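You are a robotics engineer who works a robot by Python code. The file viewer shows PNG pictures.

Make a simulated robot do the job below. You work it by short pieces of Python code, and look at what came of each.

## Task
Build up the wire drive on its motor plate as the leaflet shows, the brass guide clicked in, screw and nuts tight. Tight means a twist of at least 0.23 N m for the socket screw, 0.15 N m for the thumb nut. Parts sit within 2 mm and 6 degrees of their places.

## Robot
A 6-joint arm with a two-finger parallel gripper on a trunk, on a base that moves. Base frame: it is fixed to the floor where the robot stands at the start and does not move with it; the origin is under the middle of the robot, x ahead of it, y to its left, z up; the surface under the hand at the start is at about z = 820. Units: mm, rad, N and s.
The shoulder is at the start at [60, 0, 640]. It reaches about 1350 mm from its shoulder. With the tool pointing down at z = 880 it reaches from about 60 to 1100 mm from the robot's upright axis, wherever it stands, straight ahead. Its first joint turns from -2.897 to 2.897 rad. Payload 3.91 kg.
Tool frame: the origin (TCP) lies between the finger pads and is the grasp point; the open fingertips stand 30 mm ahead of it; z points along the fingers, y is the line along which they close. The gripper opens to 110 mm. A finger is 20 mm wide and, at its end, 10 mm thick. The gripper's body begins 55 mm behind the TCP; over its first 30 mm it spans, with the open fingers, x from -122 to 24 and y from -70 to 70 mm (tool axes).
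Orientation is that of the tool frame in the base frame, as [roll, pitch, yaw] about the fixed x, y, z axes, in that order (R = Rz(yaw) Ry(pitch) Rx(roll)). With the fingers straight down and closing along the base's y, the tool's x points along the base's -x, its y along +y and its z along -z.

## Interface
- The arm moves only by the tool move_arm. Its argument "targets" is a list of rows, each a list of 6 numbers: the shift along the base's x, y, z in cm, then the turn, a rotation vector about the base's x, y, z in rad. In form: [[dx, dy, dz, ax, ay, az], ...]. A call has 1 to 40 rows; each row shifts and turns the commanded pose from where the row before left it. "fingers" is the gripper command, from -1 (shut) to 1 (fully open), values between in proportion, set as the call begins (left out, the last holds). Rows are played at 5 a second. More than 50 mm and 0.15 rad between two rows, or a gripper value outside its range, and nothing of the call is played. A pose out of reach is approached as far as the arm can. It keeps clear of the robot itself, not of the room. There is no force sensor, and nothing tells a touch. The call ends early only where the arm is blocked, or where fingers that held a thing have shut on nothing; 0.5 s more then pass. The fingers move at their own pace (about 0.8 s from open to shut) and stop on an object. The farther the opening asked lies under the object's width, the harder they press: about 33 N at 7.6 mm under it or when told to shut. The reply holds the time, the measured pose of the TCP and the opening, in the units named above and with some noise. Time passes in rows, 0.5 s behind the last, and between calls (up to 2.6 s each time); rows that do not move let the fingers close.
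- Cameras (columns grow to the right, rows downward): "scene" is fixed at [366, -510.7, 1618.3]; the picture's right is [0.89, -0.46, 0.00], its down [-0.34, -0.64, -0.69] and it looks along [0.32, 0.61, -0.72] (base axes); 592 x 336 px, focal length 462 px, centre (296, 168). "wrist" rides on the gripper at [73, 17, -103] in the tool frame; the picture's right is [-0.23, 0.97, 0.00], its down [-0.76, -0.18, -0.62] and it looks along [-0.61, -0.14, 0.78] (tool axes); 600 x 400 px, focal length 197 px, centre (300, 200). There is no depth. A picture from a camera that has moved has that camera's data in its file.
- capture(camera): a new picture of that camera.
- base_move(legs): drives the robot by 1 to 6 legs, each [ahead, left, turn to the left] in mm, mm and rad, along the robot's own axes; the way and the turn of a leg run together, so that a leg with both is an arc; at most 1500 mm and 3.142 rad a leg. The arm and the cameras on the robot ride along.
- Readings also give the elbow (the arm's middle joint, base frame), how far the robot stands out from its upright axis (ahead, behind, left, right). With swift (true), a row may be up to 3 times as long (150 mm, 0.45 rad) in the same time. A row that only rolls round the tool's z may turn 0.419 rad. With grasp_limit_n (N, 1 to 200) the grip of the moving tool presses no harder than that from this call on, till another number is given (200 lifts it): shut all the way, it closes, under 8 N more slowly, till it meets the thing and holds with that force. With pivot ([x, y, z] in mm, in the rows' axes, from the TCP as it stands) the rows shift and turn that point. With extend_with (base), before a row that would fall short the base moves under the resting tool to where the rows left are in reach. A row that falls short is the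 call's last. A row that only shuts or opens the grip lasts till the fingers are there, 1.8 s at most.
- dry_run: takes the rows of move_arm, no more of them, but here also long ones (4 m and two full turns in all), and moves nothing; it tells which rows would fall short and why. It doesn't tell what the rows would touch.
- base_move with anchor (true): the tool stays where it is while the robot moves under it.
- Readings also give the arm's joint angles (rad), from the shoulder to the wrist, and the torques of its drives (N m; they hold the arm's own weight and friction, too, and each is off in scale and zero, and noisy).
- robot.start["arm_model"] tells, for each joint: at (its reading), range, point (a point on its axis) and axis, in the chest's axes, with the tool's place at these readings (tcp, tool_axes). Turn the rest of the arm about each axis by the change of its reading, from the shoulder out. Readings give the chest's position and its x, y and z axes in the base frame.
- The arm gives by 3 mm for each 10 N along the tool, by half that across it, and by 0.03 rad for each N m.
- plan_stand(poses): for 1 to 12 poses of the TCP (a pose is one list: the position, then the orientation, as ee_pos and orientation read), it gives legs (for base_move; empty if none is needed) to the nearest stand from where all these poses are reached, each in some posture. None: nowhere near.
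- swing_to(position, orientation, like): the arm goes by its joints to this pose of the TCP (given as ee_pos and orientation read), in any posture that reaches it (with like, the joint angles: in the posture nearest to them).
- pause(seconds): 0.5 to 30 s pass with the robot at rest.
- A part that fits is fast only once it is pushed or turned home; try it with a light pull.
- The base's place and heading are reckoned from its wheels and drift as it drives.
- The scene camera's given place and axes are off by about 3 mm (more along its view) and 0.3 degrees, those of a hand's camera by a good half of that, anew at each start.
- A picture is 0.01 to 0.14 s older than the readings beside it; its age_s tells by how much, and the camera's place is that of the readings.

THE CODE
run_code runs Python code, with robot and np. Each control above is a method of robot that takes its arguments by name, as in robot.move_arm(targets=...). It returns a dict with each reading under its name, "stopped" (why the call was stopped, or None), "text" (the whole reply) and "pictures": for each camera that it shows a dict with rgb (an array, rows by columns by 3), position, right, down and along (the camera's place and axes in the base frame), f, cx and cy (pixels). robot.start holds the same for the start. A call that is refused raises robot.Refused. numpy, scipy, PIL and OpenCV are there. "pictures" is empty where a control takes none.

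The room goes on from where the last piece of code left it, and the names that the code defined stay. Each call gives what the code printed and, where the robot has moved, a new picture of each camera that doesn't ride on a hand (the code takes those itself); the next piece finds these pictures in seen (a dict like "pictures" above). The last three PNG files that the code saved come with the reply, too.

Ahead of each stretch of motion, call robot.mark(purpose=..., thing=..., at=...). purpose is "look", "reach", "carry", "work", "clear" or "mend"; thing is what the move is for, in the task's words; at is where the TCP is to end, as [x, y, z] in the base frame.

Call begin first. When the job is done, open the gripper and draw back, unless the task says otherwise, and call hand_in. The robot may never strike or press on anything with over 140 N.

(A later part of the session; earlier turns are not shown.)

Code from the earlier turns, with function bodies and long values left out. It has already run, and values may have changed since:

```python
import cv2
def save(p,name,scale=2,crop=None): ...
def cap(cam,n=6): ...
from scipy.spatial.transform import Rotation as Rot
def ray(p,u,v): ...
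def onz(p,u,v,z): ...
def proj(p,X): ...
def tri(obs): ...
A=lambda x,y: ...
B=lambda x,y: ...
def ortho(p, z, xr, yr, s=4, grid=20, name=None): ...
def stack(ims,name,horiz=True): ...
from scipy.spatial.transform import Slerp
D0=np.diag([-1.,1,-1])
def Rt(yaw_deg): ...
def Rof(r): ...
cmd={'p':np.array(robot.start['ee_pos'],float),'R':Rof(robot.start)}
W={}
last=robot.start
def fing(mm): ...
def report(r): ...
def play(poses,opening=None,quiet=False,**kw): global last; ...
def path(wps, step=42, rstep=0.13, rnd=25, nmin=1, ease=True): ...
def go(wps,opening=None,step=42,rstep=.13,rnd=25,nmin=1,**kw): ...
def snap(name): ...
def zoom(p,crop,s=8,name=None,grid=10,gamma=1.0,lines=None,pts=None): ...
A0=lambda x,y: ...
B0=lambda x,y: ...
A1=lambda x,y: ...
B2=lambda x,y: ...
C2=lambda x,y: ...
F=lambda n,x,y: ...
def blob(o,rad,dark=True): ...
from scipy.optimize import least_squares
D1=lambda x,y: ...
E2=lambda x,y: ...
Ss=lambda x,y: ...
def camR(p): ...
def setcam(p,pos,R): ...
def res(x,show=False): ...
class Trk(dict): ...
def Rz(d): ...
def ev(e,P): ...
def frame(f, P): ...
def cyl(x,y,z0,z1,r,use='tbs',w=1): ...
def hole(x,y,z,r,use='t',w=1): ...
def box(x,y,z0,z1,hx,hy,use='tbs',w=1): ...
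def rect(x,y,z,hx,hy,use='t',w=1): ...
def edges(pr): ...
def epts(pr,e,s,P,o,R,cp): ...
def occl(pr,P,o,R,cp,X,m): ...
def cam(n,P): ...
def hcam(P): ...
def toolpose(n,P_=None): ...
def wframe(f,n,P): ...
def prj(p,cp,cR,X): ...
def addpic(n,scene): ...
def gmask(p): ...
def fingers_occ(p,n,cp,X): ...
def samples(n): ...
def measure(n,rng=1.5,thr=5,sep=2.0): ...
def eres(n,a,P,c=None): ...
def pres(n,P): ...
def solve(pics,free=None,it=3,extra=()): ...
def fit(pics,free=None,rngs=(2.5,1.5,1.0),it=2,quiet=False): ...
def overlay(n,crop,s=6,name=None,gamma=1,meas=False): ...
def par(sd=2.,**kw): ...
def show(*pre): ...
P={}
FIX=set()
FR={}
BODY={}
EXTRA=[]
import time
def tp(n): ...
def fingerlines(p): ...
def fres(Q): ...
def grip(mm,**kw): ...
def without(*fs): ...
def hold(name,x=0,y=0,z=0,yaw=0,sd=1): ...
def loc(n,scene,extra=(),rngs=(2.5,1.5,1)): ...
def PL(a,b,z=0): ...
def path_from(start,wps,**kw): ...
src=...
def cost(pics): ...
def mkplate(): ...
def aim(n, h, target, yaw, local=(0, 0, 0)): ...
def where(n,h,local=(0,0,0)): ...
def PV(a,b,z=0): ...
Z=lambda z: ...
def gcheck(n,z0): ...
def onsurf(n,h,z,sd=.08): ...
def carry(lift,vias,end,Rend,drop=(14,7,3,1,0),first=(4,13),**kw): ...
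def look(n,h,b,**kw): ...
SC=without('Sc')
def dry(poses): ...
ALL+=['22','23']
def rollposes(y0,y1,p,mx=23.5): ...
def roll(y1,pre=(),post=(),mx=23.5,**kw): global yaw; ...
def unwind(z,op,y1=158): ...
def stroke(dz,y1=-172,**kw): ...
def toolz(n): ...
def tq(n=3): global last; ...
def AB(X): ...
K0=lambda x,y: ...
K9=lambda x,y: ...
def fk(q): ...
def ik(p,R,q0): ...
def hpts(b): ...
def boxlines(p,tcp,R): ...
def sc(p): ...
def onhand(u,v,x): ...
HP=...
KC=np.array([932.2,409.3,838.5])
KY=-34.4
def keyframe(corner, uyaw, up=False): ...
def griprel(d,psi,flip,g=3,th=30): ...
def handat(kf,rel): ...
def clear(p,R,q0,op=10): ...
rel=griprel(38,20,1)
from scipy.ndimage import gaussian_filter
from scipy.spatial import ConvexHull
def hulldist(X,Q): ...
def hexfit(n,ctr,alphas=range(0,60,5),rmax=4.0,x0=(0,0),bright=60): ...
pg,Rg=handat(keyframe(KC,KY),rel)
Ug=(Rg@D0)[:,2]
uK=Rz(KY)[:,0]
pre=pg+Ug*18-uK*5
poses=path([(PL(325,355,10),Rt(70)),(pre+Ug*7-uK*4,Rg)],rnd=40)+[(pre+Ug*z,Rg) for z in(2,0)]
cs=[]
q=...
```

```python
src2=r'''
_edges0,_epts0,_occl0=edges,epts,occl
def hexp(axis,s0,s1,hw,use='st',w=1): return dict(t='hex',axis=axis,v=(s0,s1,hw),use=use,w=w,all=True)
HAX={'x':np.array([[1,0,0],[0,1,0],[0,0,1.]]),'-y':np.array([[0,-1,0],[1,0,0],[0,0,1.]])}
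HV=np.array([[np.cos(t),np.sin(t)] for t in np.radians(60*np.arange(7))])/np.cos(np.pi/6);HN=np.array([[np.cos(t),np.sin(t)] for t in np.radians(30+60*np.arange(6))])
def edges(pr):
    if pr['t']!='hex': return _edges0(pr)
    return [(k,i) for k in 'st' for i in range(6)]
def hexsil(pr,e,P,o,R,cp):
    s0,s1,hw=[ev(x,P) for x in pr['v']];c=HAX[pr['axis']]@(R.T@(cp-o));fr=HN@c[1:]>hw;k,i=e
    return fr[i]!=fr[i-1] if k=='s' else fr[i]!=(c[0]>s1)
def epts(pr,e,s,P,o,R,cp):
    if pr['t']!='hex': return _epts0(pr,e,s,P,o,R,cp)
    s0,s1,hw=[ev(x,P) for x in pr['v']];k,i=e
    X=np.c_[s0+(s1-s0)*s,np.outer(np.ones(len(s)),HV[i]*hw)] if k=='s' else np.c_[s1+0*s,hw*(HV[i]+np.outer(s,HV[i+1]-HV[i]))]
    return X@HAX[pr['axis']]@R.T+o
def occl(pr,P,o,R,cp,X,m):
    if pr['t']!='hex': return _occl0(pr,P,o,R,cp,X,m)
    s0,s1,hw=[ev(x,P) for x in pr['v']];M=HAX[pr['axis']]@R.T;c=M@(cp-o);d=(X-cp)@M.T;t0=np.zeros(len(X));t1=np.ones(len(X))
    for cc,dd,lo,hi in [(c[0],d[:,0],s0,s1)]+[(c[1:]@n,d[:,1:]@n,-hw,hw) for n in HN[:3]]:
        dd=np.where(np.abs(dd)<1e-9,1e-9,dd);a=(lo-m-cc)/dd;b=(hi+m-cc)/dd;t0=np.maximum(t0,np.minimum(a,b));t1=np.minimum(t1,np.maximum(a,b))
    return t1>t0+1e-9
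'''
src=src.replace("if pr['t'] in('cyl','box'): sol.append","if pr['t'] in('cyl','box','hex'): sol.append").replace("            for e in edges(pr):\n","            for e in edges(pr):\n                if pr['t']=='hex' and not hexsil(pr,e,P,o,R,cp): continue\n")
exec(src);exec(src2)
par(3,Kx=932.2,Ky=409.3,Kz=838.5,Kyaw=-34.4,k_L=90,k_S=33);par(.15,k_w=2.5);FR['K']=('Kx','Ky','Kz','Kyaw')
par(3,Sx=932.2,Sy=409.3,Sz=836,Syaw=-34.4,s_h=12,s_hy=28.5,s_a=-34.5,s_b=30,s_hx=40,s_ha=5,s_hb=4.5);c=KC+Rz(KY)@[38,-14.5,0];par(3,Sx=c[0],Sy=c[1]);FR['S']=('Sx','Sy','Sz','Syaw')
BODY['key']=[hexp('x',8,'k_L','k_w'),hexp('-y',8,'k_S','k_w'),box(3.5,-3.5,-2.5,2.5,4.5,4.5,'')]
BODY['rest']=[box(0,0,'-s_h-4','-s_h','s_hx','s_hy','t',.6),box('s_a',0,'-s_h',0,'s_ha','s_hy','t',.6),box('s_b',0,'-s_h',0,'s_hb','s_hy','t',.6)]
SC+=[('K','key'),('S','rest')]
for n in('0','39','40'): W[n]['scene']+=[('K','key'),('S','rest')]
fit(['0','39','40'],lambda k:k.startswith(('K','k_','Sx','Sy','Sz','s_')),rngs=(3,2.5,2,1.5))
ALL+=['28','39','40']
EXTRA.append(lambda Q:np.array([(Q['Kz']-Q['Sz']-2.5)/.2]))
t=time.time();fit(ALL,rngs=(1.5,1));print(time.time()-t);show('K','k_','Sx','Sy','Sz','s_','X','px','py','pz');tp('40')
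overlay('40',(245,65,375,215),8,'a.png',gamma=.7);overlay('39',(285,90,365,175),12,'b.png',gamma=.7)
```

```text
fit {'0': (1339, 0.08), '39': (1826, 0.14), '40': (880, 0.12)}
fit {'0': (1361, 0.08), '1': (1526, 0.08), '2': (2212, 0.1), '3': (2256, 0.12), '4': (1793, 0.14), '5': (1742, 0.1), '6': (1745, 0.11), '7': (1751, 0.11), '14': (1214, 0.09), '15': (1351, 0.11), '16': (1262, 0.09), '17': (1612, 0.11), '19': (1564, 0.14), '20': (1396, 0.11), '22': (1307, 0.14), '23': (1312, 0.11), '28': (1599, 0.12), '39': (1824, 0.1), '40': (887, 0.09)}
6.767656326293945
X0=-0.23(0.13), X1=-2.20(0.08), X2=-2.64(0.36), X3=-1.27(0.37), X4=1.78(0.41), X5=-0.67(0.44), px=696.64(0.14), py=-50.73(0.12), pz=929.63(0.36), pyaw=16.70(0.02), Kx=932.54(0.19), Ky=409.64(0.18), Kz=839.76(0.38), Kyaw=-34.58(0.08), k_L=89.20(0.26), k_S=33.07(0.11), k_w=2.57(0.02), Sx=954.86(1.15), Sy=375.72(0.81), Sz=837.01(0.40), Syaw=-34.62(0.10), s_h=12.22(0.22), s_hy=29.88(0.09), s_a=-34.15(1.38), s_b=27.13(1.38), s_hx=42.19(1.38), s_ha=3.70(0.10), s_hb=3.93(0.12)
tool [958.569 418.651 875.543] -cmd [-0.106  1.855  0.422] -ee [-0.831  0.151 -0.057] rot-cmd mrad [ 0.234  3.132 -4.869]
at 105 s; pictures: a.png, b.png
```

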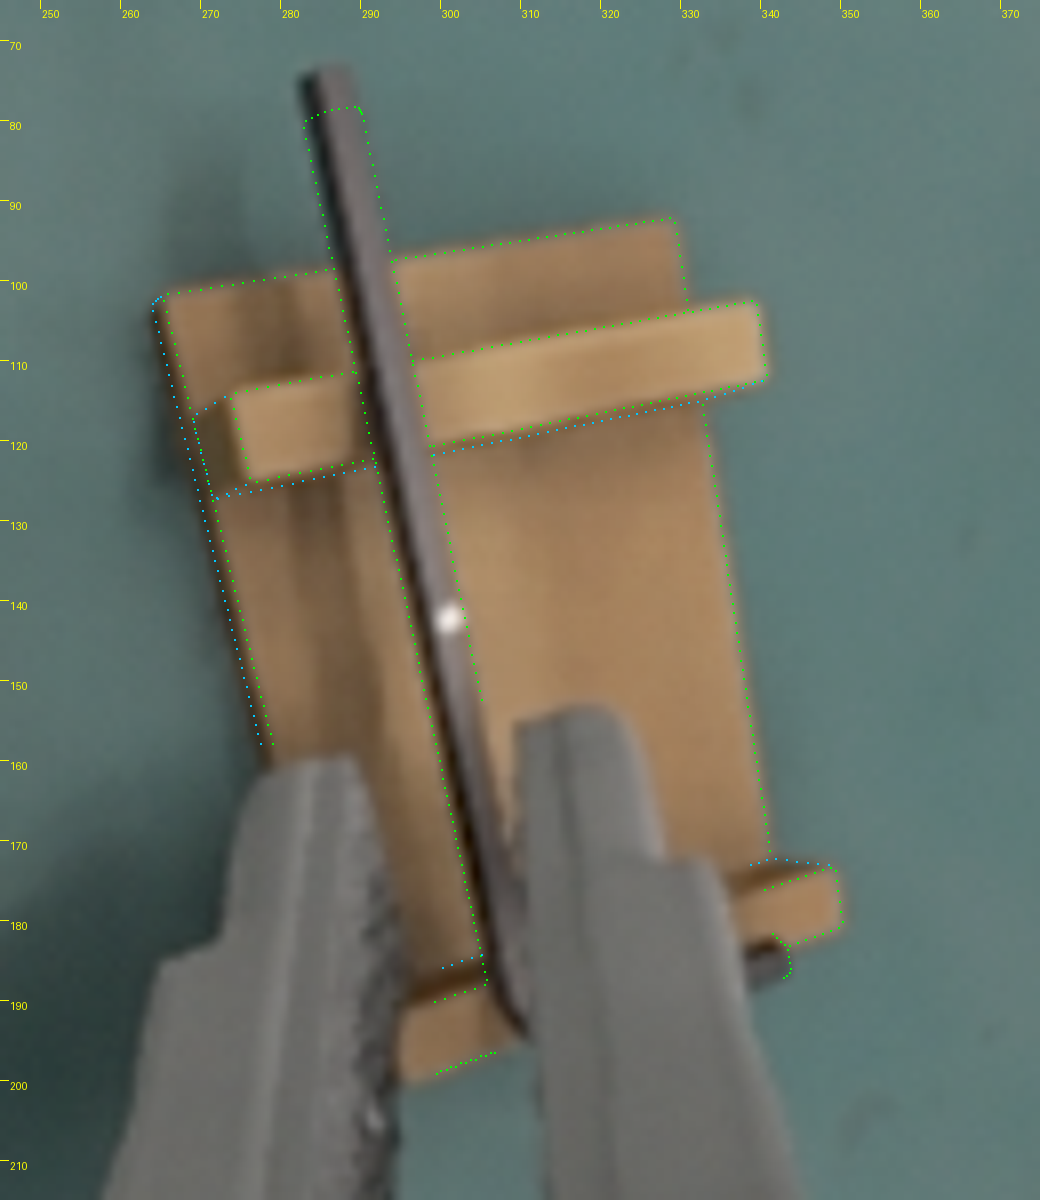

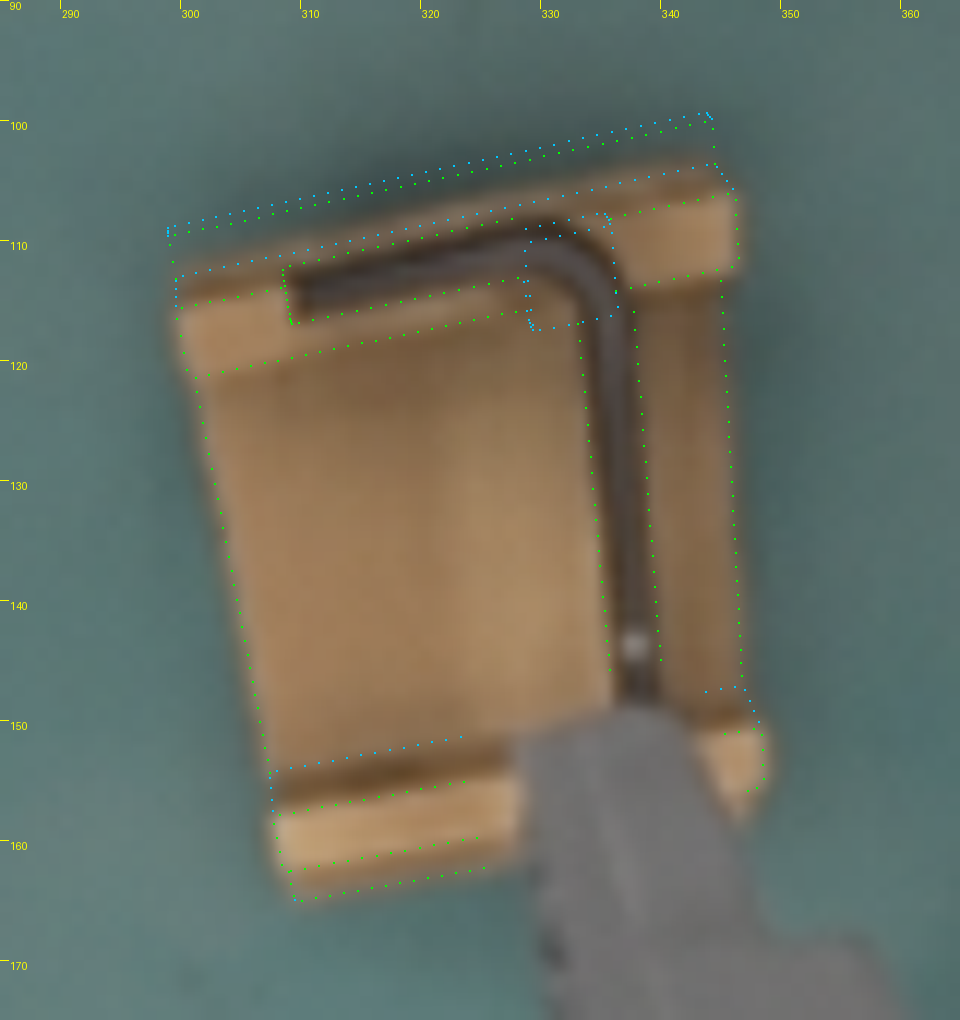

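```python
par(3,k_L=92.5,s_c=2,s_hx=40.2);BODY['rest'][0]=box('s_c',0,'-s_h-4','-s_h','s_hx','s_hy','t',.6)
fit(ALL,rngs=(1.2,));show('K','k_','s_')
KC=np.array([P['Kx'],P['Ky'],P['Kz']]);KY=P['Kyaw'];rel=griprel(38,20,1,g=2.7)
pg,Rg=handat(keyframe(KC,KY),rel)
def cmdfor(n,p,R,kp=1,kr=1):
    t,tR=toolpose(n);c,cR=W[n]['cmd'];e=Rot.from_matrix(tR@D0@cR.T).as_rotvec()
    return p-kp*(t-c),Rot.from_rotvec(-kr*e).as_matrix()@R
pc,Rc=cmdfor('40',pg,Rg,.8,.7)
r=play([(pc+Ug*z-uK*z*.25,Rc) for z in(13,8,4,1.5,0)])
snap('41');loc('41',SC)
def relto(n,f):
    t,tR=toolpose(n);o,R=wframe(f,n,P);return tR.T@(o-t),tR.T@R
o,Rk=relto('41','K');print('key in hand',o,'G',o+Rk[:,0]*38,Rk)
overlay('41',(245,65,375,215),8,'a.png',gamma=.7)
```

```text
fit {'0': (1360, 0.08), '1': (1516, 0.08), '2': (2207, 0.11), '3': (2270, 0.12), '4': (1820, 0.14), '5': (1763, 0.1), '6': (1765, 0.11), '7': (1762, 0.11), '14': (1214, 0.09), '15': (1348, 0.11), '16': (1261, 0.09), '17': (1619, 0.12), '19': (1581, 0.14), '20': (1398, 0.12), '22': (1312, 0.14), '23': (1328, 0.11), '28': (1620, 0.11), '39': (1832, 0.1), '40': (903, 0.09)}
Kx=932.53(0.19), Ky=409.64(0.18), Kz=839.80(0.38), Kyaw=-34.56(0.08), k_L=92.68(0.17), k_S=33.05(0.10), k_w=2.57(0.02), s_h=12.20(0.22), s_hy=29.86(0.09), s_a=-33.56(1.48), s_b=27.75(1.48), s_hx=40.52(2.09), s_ha=3.73(0.08), s_hb=3.93(0.11), s_c=2.30(2.09)
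t 106.8 ee [961.5, 404.3, 861.4] err [-2.01  1.83 -0.29] rerr [ 1.1  5.8 -5.3] open 12.8 q7 -2.196 tq [2.33, -60.75, -1.0, -11.62, -0.21, 0.02, -0.19] 
fit {'41': (904, 0.11)}
tool [962.95  404.722 862.025] -cmd [-0.562  2.254  0.339] -ee [1.45  0.422 0.625] rot-cmd mrad [ 0.885  4.773 -5.345]
key in hand [ 34.957   0.314 -14.884] G [ -0.793   0.3   -27.766] [[-0.941 -0.169 -0.294]
 [-0.    -0.866  0.501]
 [-0.339  0.471  0.814]]
at 107 s; pictures: scene, a.png
```

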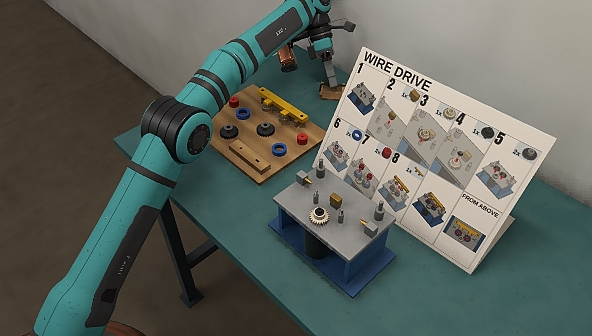

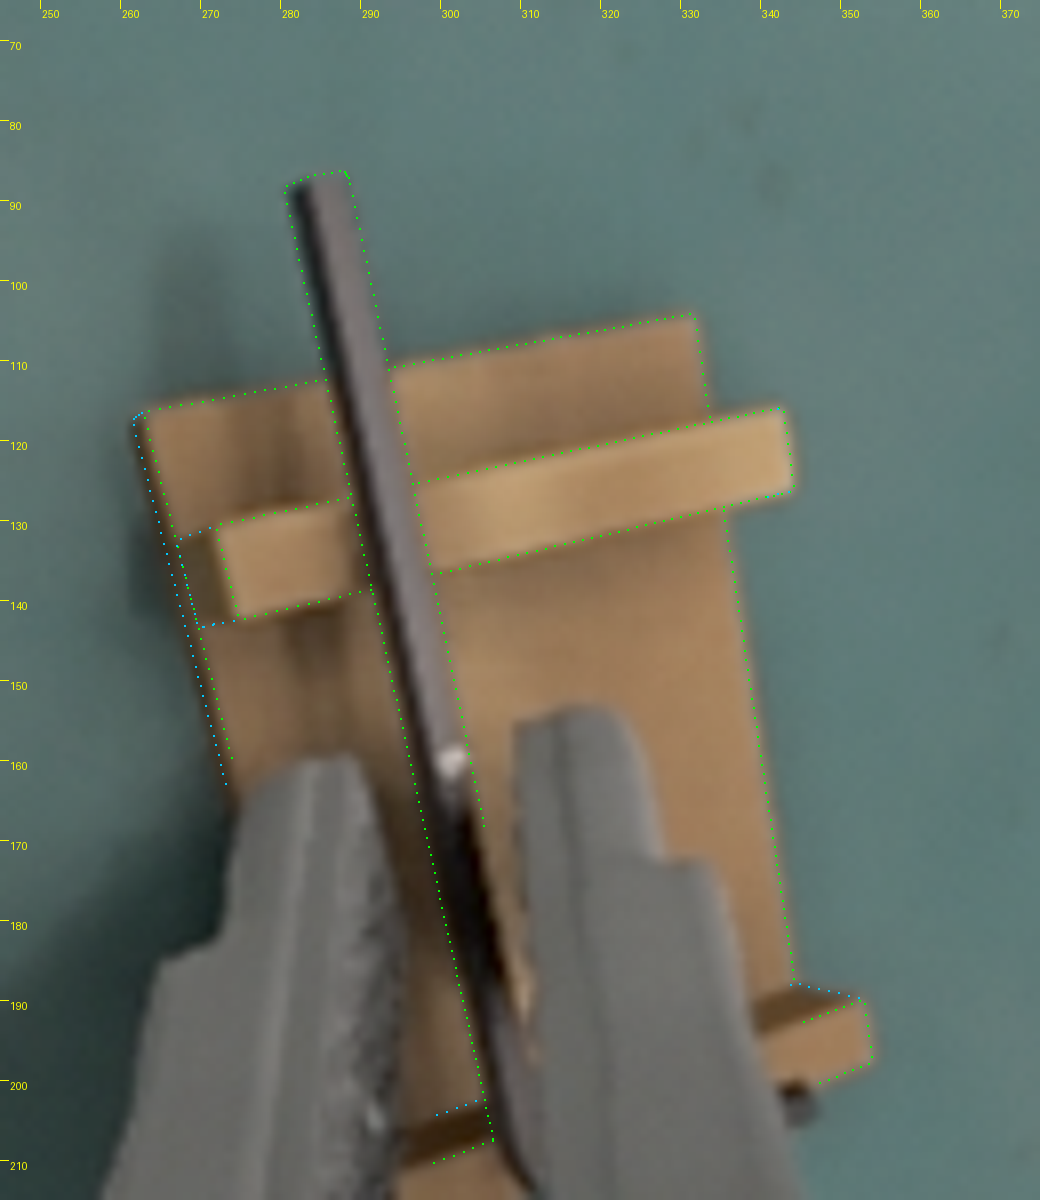

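```python
r=play([(cmd['p']-Ug*.8,Rc)]);r=grip(0)
KPICK=(cmd['p'].copy(),cmd['R'].copy())
snap('42');SC=without('K');loc('42',SC)
o,Rk=relto('42','K');print(o,o+Rk[:,0]*38)
# held frames with a base rotation
_frame0=frame
def frame(f,P):
    o,R=_frame0(f,P)
    return (o,R@BASE[f]) if f in BASE else (o,R)
BASE={}
def holdkey(h,o,R,sp=.4,sr=.6):
    par(sp,**{h+'x':o[0],h+'y':o[1],h+'z':o[2]});par(sr,**{h+'yaw':0,h+'tx':0,h+'ty':0});FR[h]=tuple(h+k for k in('x','y','z','yaw','tx','ty'));BASE[h]=R
holdkey('h_K',o-[0,(o+Rk[:,0]*38)[1],0],Rk)
loc('42',SC+[('h_K','key')],['h_K'],rngs=(1.5,1));print(wframe('h_K','42',P))
overlay('42',(265,75,365,220),8,'a.png',gamma=.7)
```

```text
t 107.1 ee [961.5, 404.0, 861.4] err [-2.02  2.    0.36] rerr [ 1.9  7.6 -4.3] open 12.8 q7 -2.196 tq [2.39, -59.33, -0.53, -11.59, -0.19, 0.01, -0.22] 
t 107.7 ee [961.8, 402.4, 861.8] err [-1.72  0.4   0.76] rerr [-4.5  2.8  4.5] open 4.3 q7 -2.197 tq [2.04, -58.19, -1.16, -11.82, -0.16, -0.02, -0.25] 
fit {'42': (738, 0.15)}
tool [962.833 404.145 861.891] -cmd [-0.692  2.142  0.856] -ee [1.033 1.745 0.091] rot-cmd mrad [-2.93   1.176  4.388]
[ 35.175  -0.281 -14.115] [ -0.453  -0.072 -27.329]
fit {'42': (844, 0.14)}
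h_Kx=34.96(0.17), h_Ky=-0.20(0.11), h_Kz=-14.01(0.20), h_Kyaw=0.38(0.12), h_Ktx=0.14(0.39), h_Kty=0.39(0.48)
tool [962.831 404.163 861.918] -cmd [-0.694  2.161  0.883] -ee [1.031 1.763 0.118] rot-cmd mrad [-2.845  1.144  4.441]
(array([932.672, 409.58 , 840.011]), array([[ 0.828,  0.561, -0.   ],
       [-0.561,  0.828,  0.005],
       [ 0.003, -0.004,  1.   ]]))
at 108 s; pictures: scene, a.png
```

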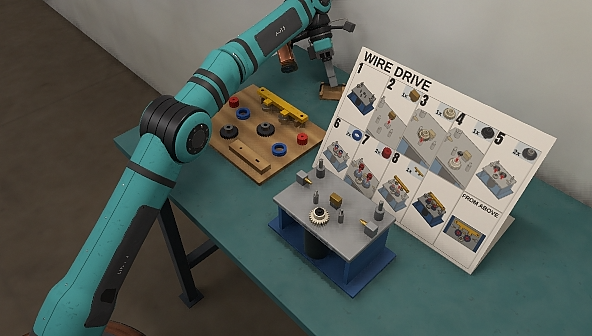

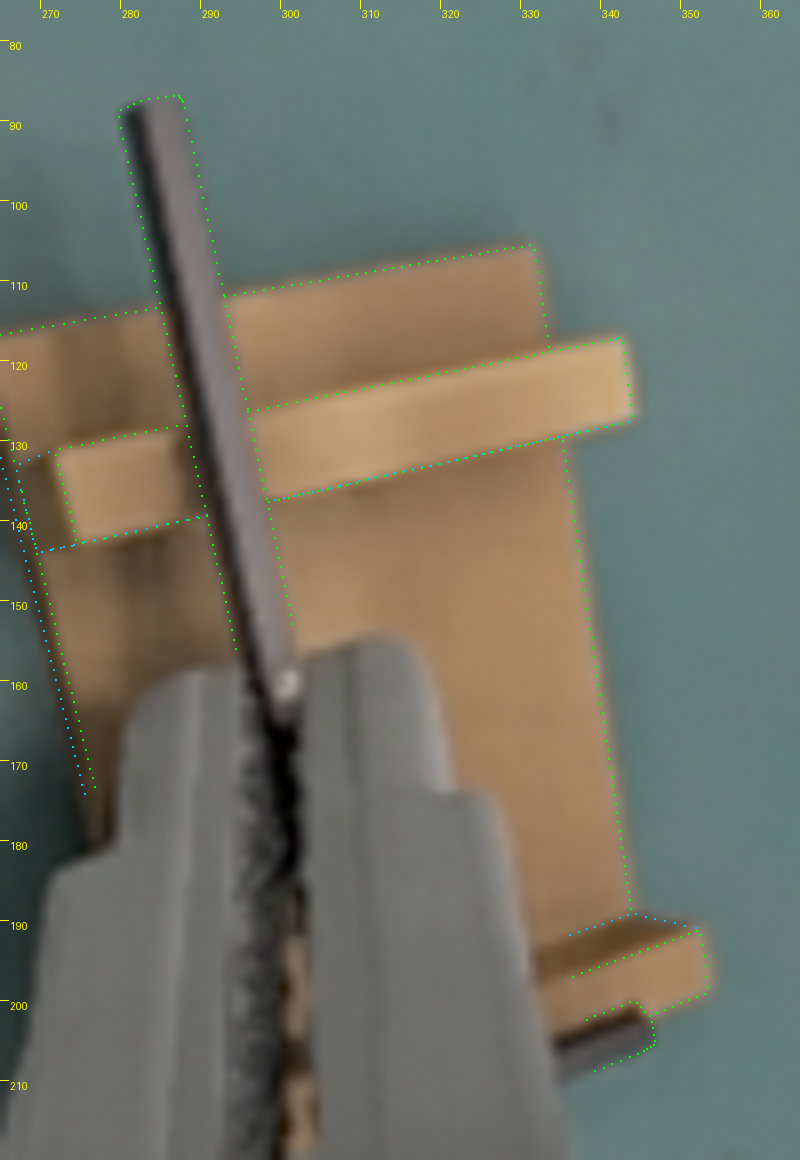

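```python
def obst():
    O={}
    O['leaflet']=[PL(a,b,z) for b in(-252,174) for a,z in((117,-110),(262,160),(268,160),(415,-110))]
    O['plate']=[PL(a,b,z) for a in(-72,62) for b in(-101,101) for z in(-110,0)]
    for s in(1,-1):
        O['post%d'%s]=[PL(37.4+a*r,s*75+b*r,z) for a in(-1,1) for b in(-1,1) for z,r in((0,9),(23,9),(46,4))]
        O['block%d'%s]=[PL(a,s*b,z) for a in(-10,6) for b in(60,98) for z in(0,24)]
        O['stud%d'%s]=[PL(-20.5+a,s*32+b,z) for a in(-4,4) for b in(-4,4) for z in(0,35)]
    O['tray']=[frame('tray',P)[0]+PV(a,b,z) for a in(-120,120) for b in(-150,150) for z in(-12,35)]
    O['wall']=[PL(a,b,z) for a in(495,600) for b in(-900,900) for z in(-500,900)]
    return {k:ConvexHull(v).equations for k,v in O.items()}
def dense(V,step=8):
    out=[]
    for i in range(len(V)):
        for j in range(i):
            n=int(np.linalg.norm(V[i]-V[j])/step)+2;out.append(np.linspace(V[i],V[j],n))
    return np.vstack(out)
def check(poses,op=10,extra={},skip=(),lim=25):
    O=obst();H=dict(HP);H['fing']=hpts((-10,10,-op/2-11,op/2+11,-30,-5));H['fing2']=hpts((-10,10,-op/2-17,op/2+17,-5,55));H['hous']=hpts((-45,45,-45,45,160,250));H.update(extra);H={k:dense(v,5) for k,v in H.items()};best={}
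    for i,(p,R) in enumerate(poses):
        for k,v in H.items():
            X=p+v@(R@D0).T
            for o,e in O.items():
                if o in skip: continue
                d=(X@e[:,:3].T+e[:,3]).max(1).min()
                if d<best.get(o,(1e9,))[0]: best[o]=(round(float(d),1),k,i)
    print({k:v for k,v in best.items() if v[0]<lim+20})
def keypose(uy,h,hk='h_K'):
    # hand pose that puts the key tip h above the head top, long arm toward uy
    o,Rk=frame(hk,P);c,Rw=keyframe(PL(P['sh_a'],0,HEAD+h+P['k_S']),uy,True);tR=Rw@Rk.T;return c-tR@o,tR@D0
HEAD=27.9;UY=-89
pe,Re=keypose(UY,10);c=cmd['p'].copy();sl=Slerp([0,1],Rot.from_matrix([Rc,Re]));Rs=lambda t:sl(t).as_matrix()
poses=[(c+[0,0,3],Rc),(c+PV(-2,0,10),Rc)]
poses+=path_from(poses[-1],[(c+PV(-25,0,40),Rs(.03)),(PL(140,345,110),Rs(.45)),(pe+PV(0,40,45),Rs(.97)),(pe+[0,0,10],Re)],rnd=50)+[(pe+[0,0,z],Re) for z in(4,1,0)]
o,Rk=frame('h_K',P);KP={'key':np.array([o,o+Rk[:,0]*93,o-Rk[:,1]*33])}
check(poses,5,KP);print(len(poses));dry(poses+[keypose(u,-3) for u in(-80,-100,-120,-135)])
q=np.array(last['joint angles'])
for pp,RR in poses: q=ik(pp,RR,q)[0];print(q.round(2),end=' ')
check([keypose(u,-3.5) for u in range(-75,-140,-5)],5,KP)
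```

```text
{'plate': (38.0, 'key', 24), 'post1': (41.2, 'key', 16), 'stud1': (21.5, 'key', 20), 'block-1': (39.6, 'fing', 24), 'stud-1': (22.5, 'key', 21), 'tray': (40.6, 'key', 4), 'wall': (9.1, 'hous', 0)}
25
every row is in reach
[-0.52  0.9   0.    0.64 -0.57  1.87 -2.21] [-0.52  0.9   0.    0.64 -0.57  1.88 -2.21] [-0.53  0.86  0.    0.68 -0.56  1.86 -2.18] [-0.53  0.78  0.    0.79 -0.55  1.81 -2.12] [-0.54  0.66  0.    0.95 -0.52  1.71 -1.99] [-0.54  0.56  0.    1.08 -0.52  1.62 -1.87] [-0.55  0.46  0.    1.19 -0.52  1.54 -1.76] [-0.56  0.37  0.    1.29 -0.52  1.47 -1.66] [-0.57  0.28  0.    1.38 -0.54  1.41 -1.55] [-0.58  0.2   0.    1.47 -0.56  1.34 -1.44] [-0.56  0.13  0.    1.55 -0.59  1.27 -1.37] [-0.52  0.06  0.    1.64 -0.61  1.18 -1.3 ] [-0.48 -0.01  0.    1.72 -0.64  1.1  -1.24] [-0.43 -0.07  0.    1.79 -0.67  1.02 -1.17] [-0.38 -0.12  0.    1.85 -0.7   0.93 -1.11] [-0.32 -0.18  0.    1.92 -0.72  0.85 -1.06] [-0.25 -0.23  0.    1.97 -0.75  0.76 -1.  ] [-0.17 -0.27  0.    2.02 -0.77  0.67 -0.95] [-0.09 -0.31  0.    2.06 -0.79  0.57 -0.9 ] [-0.01 -0.33  0.    2.1  -0.81  0.47 -0.85] [ 0.04 -0.31  0.    2.13 -0.85  0.4  -0.8 ] [ 0.06 -0.31  0.    2.14 -0.88  0.37 -0.77] [ 0.06 -0.3   0.    2.15 -0.9   0.36 -0.74] [ 0.06 -0.3   0.    2.16 -0.92  0.35 -0.73] [ 0.06 -0.3   0.    2.16 -0.92  0.35 -0.72] {'plate': (24.5, 'key', 12), 'post1': (9.9, 'box', 12), 'block1': (14.1, 'box', 12), 'stud1': (28.0, 'key', 12), 'block-1': (30.9, 'fing', 0), 'stud-1': (17.6, 'fing', 0)}
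at 108 s; pictures: scene
```

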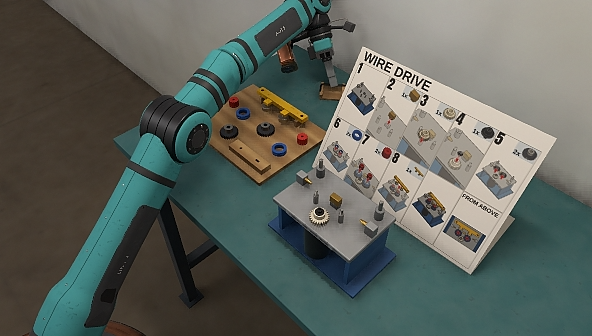

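```python
robot.mark(purpose='carry',thing='hex key',at=[float(x) for x in keypose(UY,-3)[0]])
r=play(poses)
snap('43');loc('43',SC+[('h_K','key')],rngs=(3,2,1.5,1))
def tipw(n,h='h_K'):
    o,R=wframe(h,n,P);t=o-R[:,1]*P['k_S'];d=t-PL(P['sh_a'],0,HEAD)
    print('tip - head centre (base axes)',d,'axis',R[:,1],'uyaw',np.degrees(np.arctan2(R[1,0],R[0,0])).round(2));return d
tipw('43')
overlay('43',(0,0,600,330),2.5,'c.png');stack([zoom(W['43'],(325,170,395,230),11,gamma=.6),overlay('43',(325,170,395,230),11,gamma=.6)],'a.png')
zoom(robot.capture(camera='scene')['pictures']['scene'],(280,160,380,240),12,'b.png')
```

```text
t 113.6 ee [631.7, -92.0, 1012.4] err [-0.94 -0.01 -0.51] rerr [0.  4.6 2.6] open 4.3 q7 -0.747 tq [1.72, -5.49, -0.86, -12.85, 0.05, -1.03, -0.14] 
fit {'43': (859, 0.34)}
tool [ 631.56   -91.424 1012.636] -cmd [-1.079  0.563 -0.273] -ee [-0.14   0.576  0.236] rot-cmd mrad [0.915 5.501 2.159]
tip - head centre (base axes) [-1.39   0.651  9.636] axis [ 0.006 -0.001  1.   ] uyaw -88.88
at 114 s; pictures: scene, c.png, a.png, b.png
```

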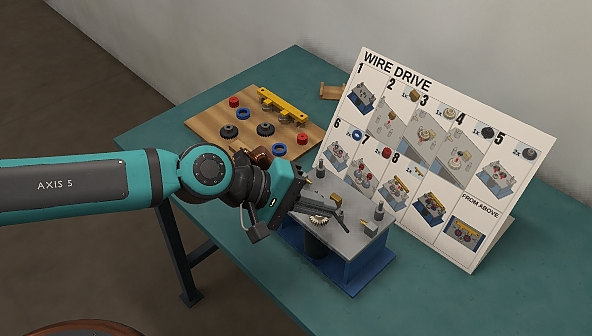

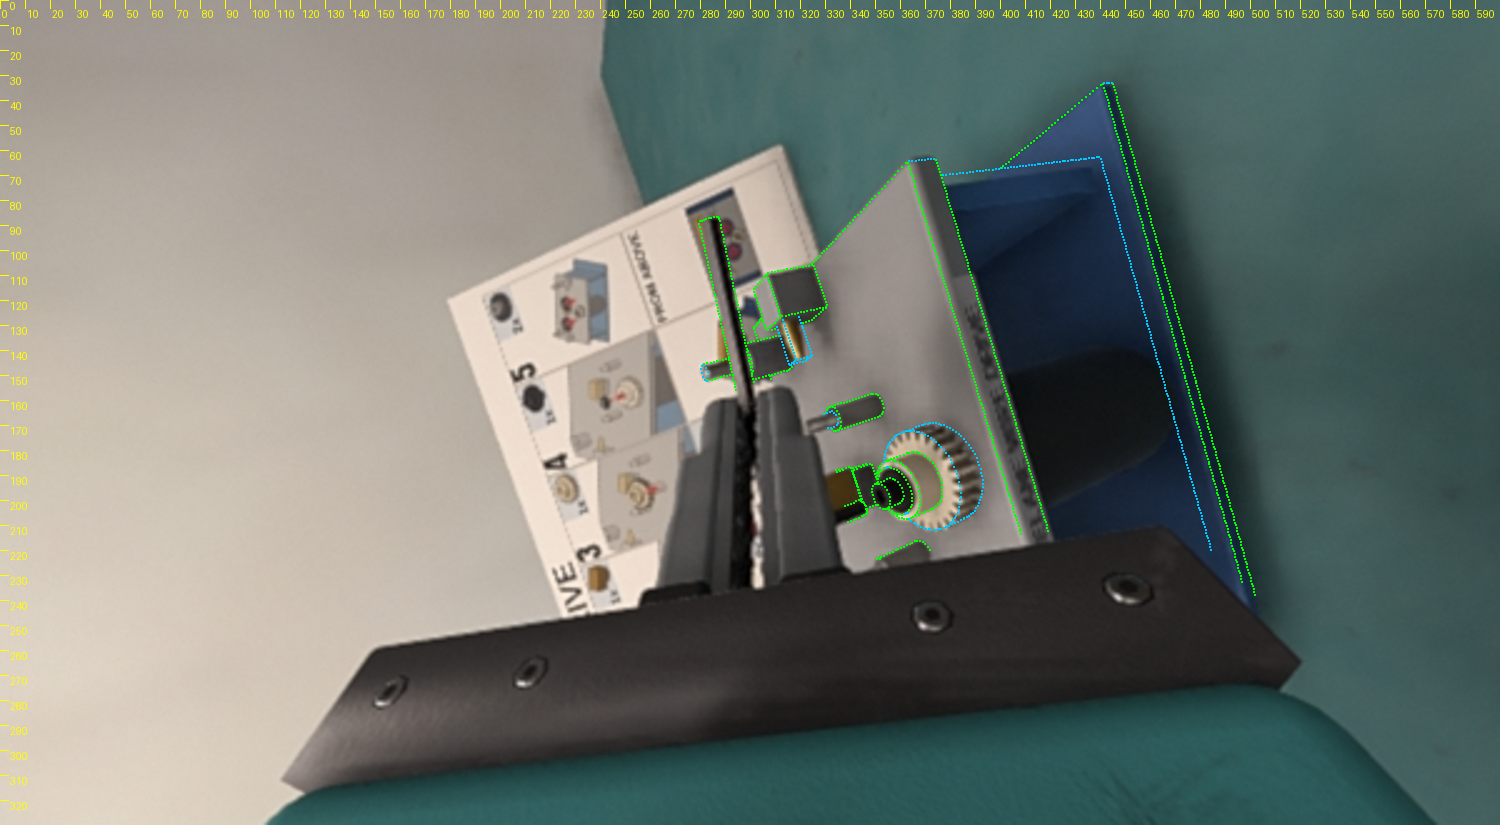

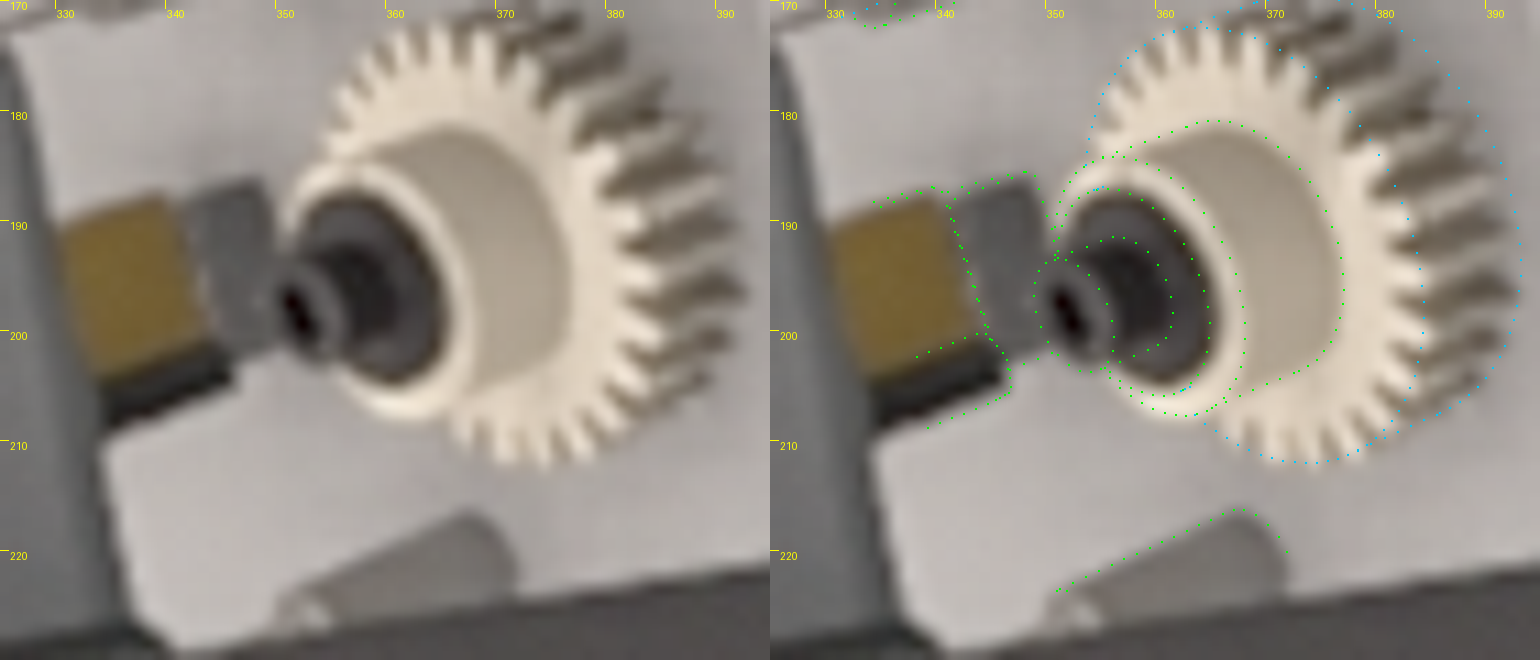

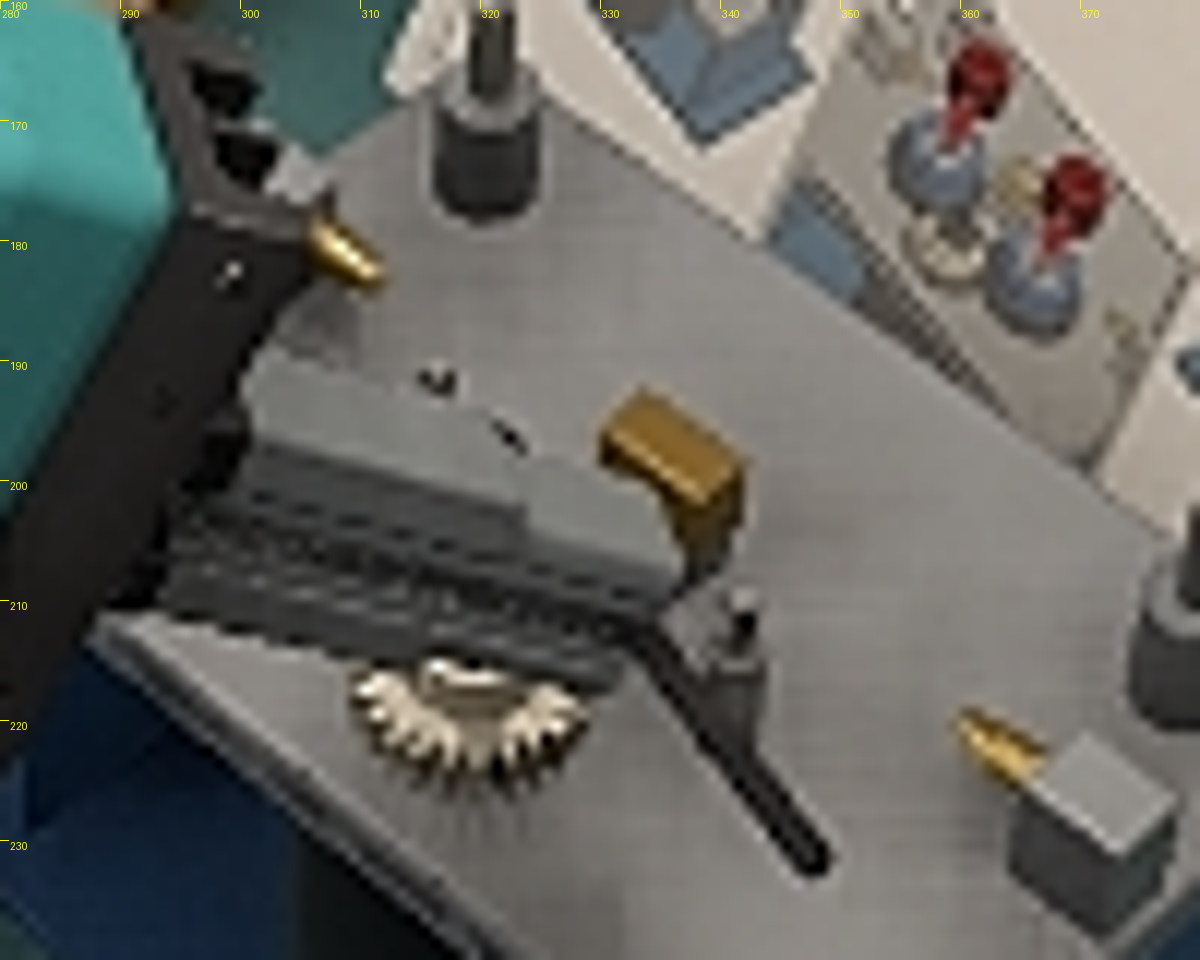

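```python
ALL+=['41','42','43','38']
EXTRA.append(lambda Q:np.array([(wframe('h_K','42',Q)[0][2]-wframe('h_K','42',Q)[1][2,1]*33-Q['Kz']-.1)/.15]))
for n in ALL:
    if n not in('38','39','40','41','42','43'): W[n]['scene']=[s for s in W[n]['scene'] if s[0]!='ScP']
fit(ALL,rngs=(1.5,1,1));show('h_K','ScP','sc','wg','sh','k_','pl');d=tipw('43');tp('43')
c=cmd['p']-[d[0],d[1],d[2]-2]
r=play([(c+[0,0,z],Re) for z in(5,2.5,1,0)])
snap('44');loc('44',SC+[('h_K','key')]);tipw('44')
stack([zoom(W['44'],(325,180,375,225),15,gamma=.6),overlay('44',(325,180,375,225),15,gamma=.6)],'a.png')
```

```text
fit {'0': (1367, 0.08), '1': (1522, 0.08), '2': (2216, 0.1), '3': (2258, 0.12), '4': (1804, 0.14), '5': (1735, 0.1), '6': (1716, 0.11), '7': (1725, 0.11), '14': (1216, 0.09), '15': (1346, 0.11), '16': (1257, 0.09), '17': (1617, 0.12), '19': (1558, 0.13), '20': (1391, 0.12), '22': (1311, 0.14), '23': (1376, 0.11), '28': (1633, 0.12), '39': (1841, 0.1), '40': (905, 0.08), '41': (908, 0.09), '42': (808, 0.12), '43': (870, 0.31), '38': (691, 0.29)}
pl_a=-5.19(0.06), pl_hx=66.03(0.05), pl_hy=97.90(0.06), sh_a=-44.50(0.05), sh_h=19.66(0.12), sh_r=6.03(0.02), sh_ri=2.97(0.02), wg_h=20.37(0.11), wg_r=11.00(0.02), wg_ri=6.11(0.01), wg_t=10.20(0.11), sc_r=8.84(0.03), sc_t=1.84(0.06), sc_h=7.87(0.05), sc_r2=4.71(0.04), pl_t=11.77(0.05), ScPz=18.76(0.13), k_L=92.50(0.12), k_S=33.07(0.09), k_w=2.53(0.01), h_Kx=34.68(0.19), h_Ky=-0.29(0.10), h_Kz=-13.83(0.26), h_Kyaw=0.39(0.12), h_Ktx=0.08(0.36), h_Kty=0.04(0.44)
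tip - head centre (base axes) [-1.57   0.528  9.705] axis [ 0.005 -0.003  1.   ] uyaw -88.56
tool [ 631.545  -91.382 1012.506] -cmd [-1.094  0.605 -0.403] -ee [-0.155  0.618  0.106] rot-cmd mrad [0.755 5.401 2.191]
t 114.7 ee [632.8, -91.5, 1005.4] err [-1.41  1.02  0.2 ] rerr [-1.9  5.2  2.6] open 4.3 q7 -0.705 tq [1.45, -6.07, -0.85, -13.3, -0.01, -1.1, -0.1] 
fit {'44': (859, 0.34)}
tool [ 633.377  -90.734 1004.616] -cmd [-0.832  1.782 -0.588] -ee [ 0.577  0.766 -0.784] rot-cmd mrad [0.102 5.84  3.132]
tip - head centre (base axes) [0.215 1.166 1.787] axis [ 0.005 -0.003  1.   ] uyaw -88.51
at 115 s; pictures: scene, a.png
```

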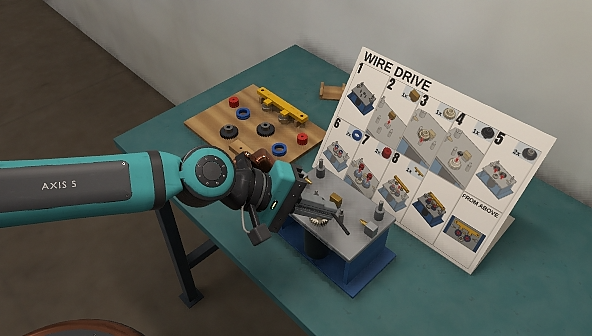

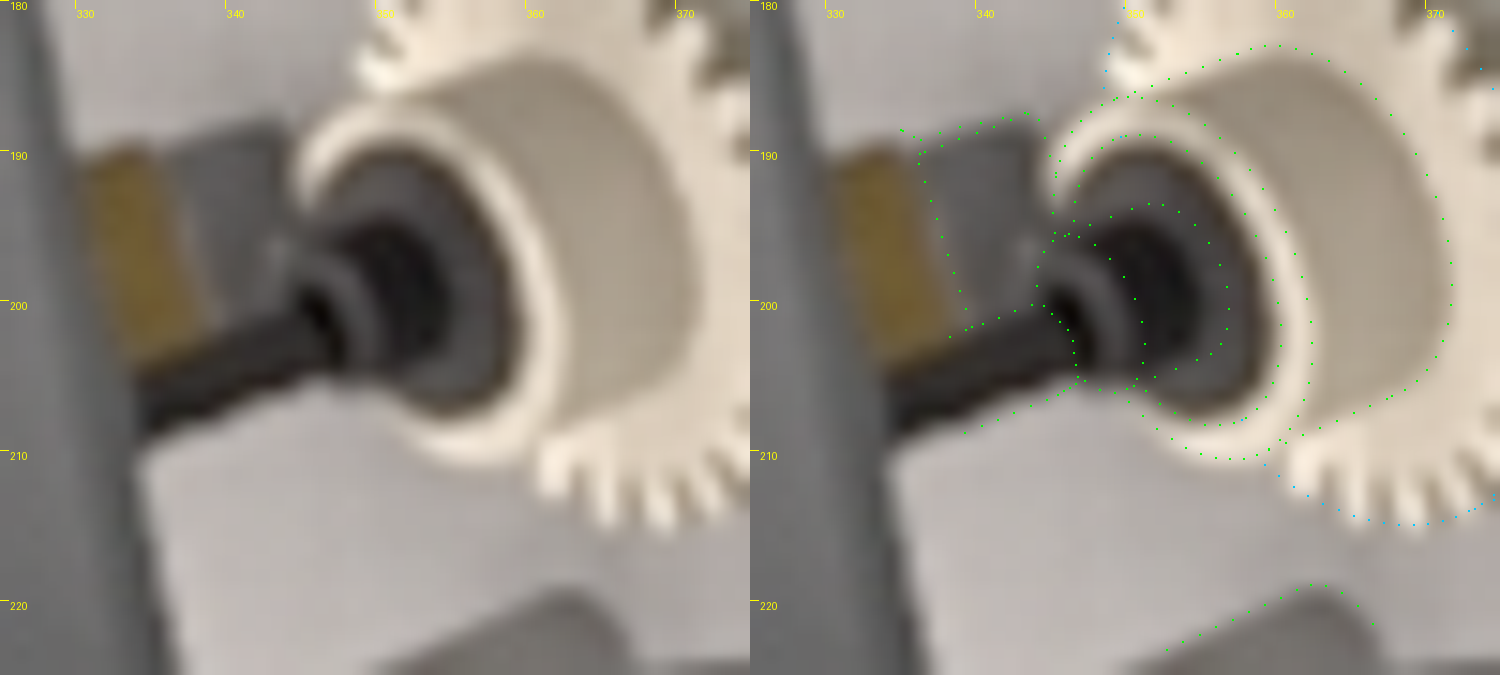

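```python
show('WgP');P['ScPz']=P['wg_h']+P['WgPz']+.01;FIX.add('ScPz');HEAD=P['ScPz']+P['sc_h'];print(HEAD)
def resid(n):
    for a in W[n]['M']:
        r=eres(n,a,P)
        if len(r)>7: print(a['f'],a['j'],a['e'],len(r),np.median(r).round(2),r.std().round(2),end=' | ')
    print()
loc('44',SC+[('h_K','key')]);tipw('44');resid('44');resid('38')
overlay('44',(270,20,450,250),6,'a.png',gamma=.7,meas=True)
```

```text
WgPz=0.01(0.13)
28.26335377116668
fit {'44': (847, 0.34)}
tool [ 633.365  -90.742 1004.557] -cmd [-0.844  1.774 -0.646] -ee [ 0.565  0.758 -0.843] rot-cmd mrad [0.115 5.635 3.222]
tip - head centre (base axes) [0.21  1.161 1.371] axis [ 0.005 -0.003  1.   ] uyaw -88.5
plate 0 ('t', 1) 124 -0.62 0.12 | plate 0 ('t', 2) 32 -0.33 0.18 | plate 0 ('b', 1) 123 -0.54 0.44 | plate 5 ('s', 1) 8 -0.1 0.02 | plate 12 ('s', 1) 14 -0.04 0.04 | plate 12 ('s', -1) 11 -0.02 0.07 | plate 16 ('s', 1) 8 0.05 0.07 | plate 17 ('t', 1) 12 -0.06 0.04 | plate 17 ('b', 1) 11 0.38 0.06 | plate 17 ('s', 2) 12 -0.07 0.11 | plate 19 ('t', 1) 166 -0.21 0.25 | plate 19 ('t', 2) 29 0.32 0.55 | plate 19 ('b', 1) 93 0.33 0.2 | WgP 0 ('b', 0) 22 -0.01 0.15 | h_K 0 ('s', 0) 44 -0.01 0.32 | h_K 0 ('s', 3) 44 0.27 0.23 | 
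plate 0 ('t', 1) 154 0.27 0.23 | plate 0 ('t', 2) 35 0.32 0.11 | plate 0 ('t', 3) 106 -0.87 0.1 | plate 3 ('b', 0) 11 0.09 0.07 | plate 5 ('b', 0) 14 0.13 0.08 | plate 7 ('t', 0) 17 -0.07 0.23 | plate 10 ('t', 1) 14 0.7 0.07 | plate 15 ('t', 0) 31 -0.04 0.14 | plate 15 ('b', 0) 22 0.06 0.08 | plate 15 ('s', 1) 11 0.01 0.04 | plate 15 ('s', -1) 12 -0.01 0.04 | plate 16 ('b', 0) 9 0.48 0.1 | plate 16 ('s', 1) 12 -0.03 0.05 | plate 16 ('s', -1) 13 -0.52 0.37 | plate 17 ('t', 0) 11 0.02 0.03 | plate 17 ('t', 1) 8 0.37 0.16 | plate 17 ('s', 0) 9 0.33 0.03 | plate 17 ('s', 1) 8 -0.4 0.04 | GuP 0 ('t', 0) 15 -0.05 0.14 | GuP 0 ('t', 1) 13 -0.52 0.75 | GuP 0 ('t', 2) 14 -0.65 0.62 | GuP 0 ('t', 3) 24 0.19 0.08 | WgP 0 ('t', 0) 35 -0.06 0.29 | WgP 0 ('b', 0) 24 -0.14 0.27 | ScP 0 ('t', 0) 32 -0.53 0.4 |
at 115 s; pictures: a.png
```

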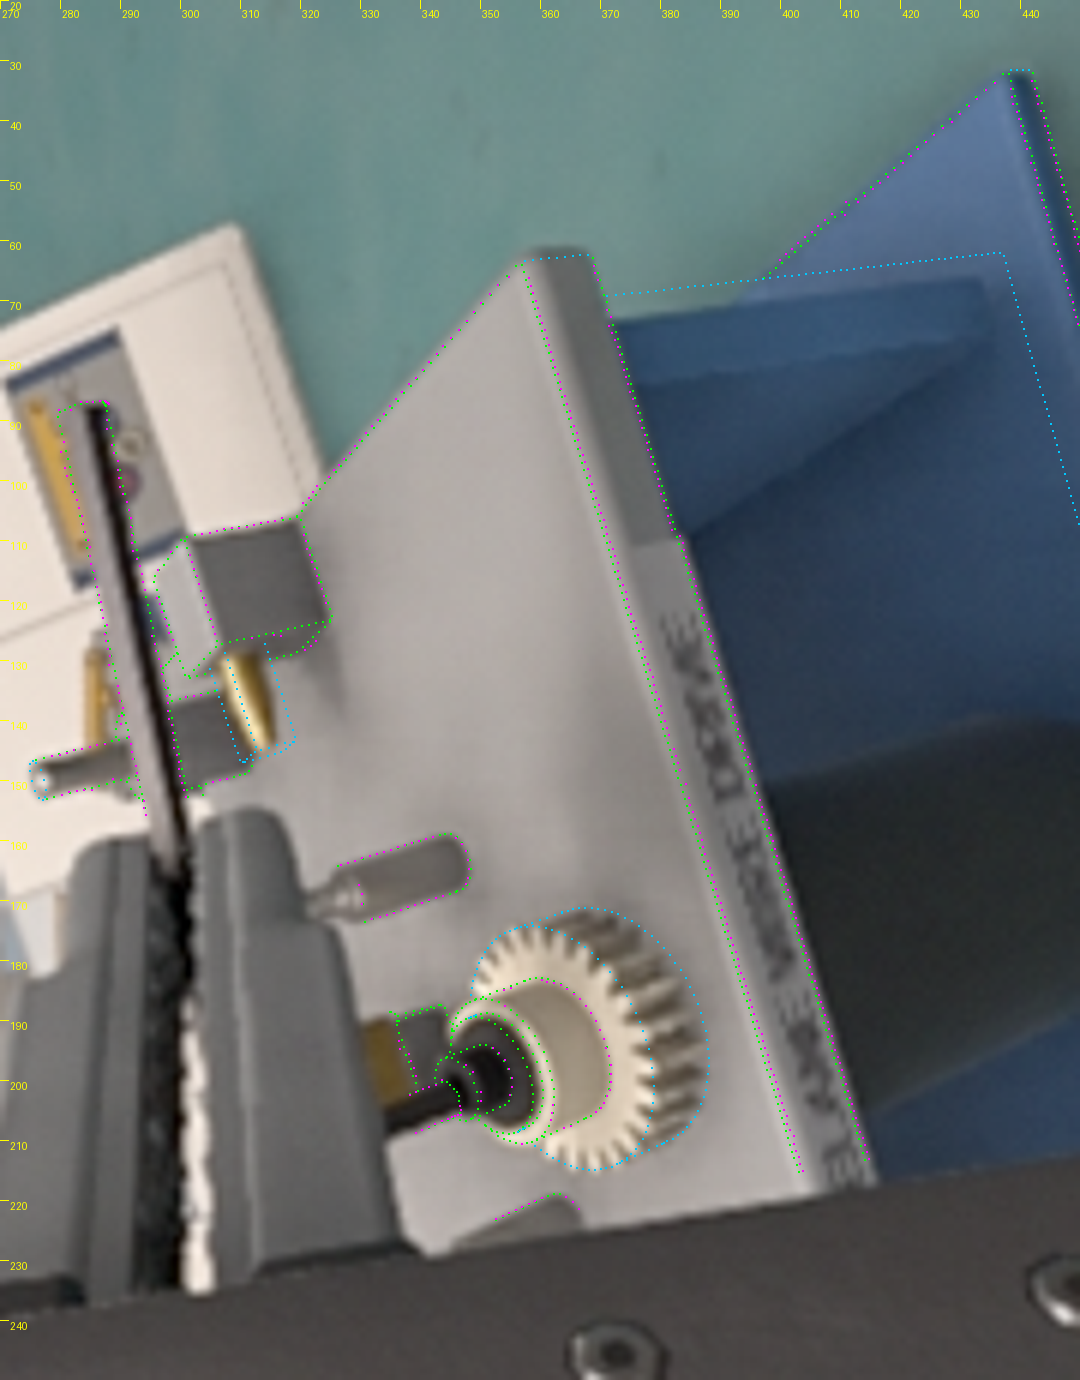

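```python
r=play([(cmd['p']+[-.2,-.8,-.4],Re)]*2)
snap('45');loc('45',SC+[('h_K','key')]);d=tipw('45')
stack([zoom(W['45'],(330,185,365,220),20,gamma=.6),overlay('45',(330,185,365,220),20,gamma=.6)],'a.png')
```

```text
t 115.3 ee [633.5, -91.8, 1005.4] err [-0.51  1.52  0.6 ] rerr [0.  4.6 2.6] open 4.3 q7 -0.71 tq [2.04, -5.96, -0.49, -13.76, -0.03, -1.1, -0.15] 
fit {'45': (793, 0.35)}
tool [ 633.635  -92.562 1004.102] -cmd [-0.374  0.754 -0.701] -ee [ 0.135 -0.762 -1.298] rot-cmd mrad [1.724 6.392 2.928]
tip - head centre (base axes) [ 0.454 -0.592  0.945] axis [ 0.006 -0.004  1.   ] uyaw -88.52
at 115 s; pictures: scene, a.png
```

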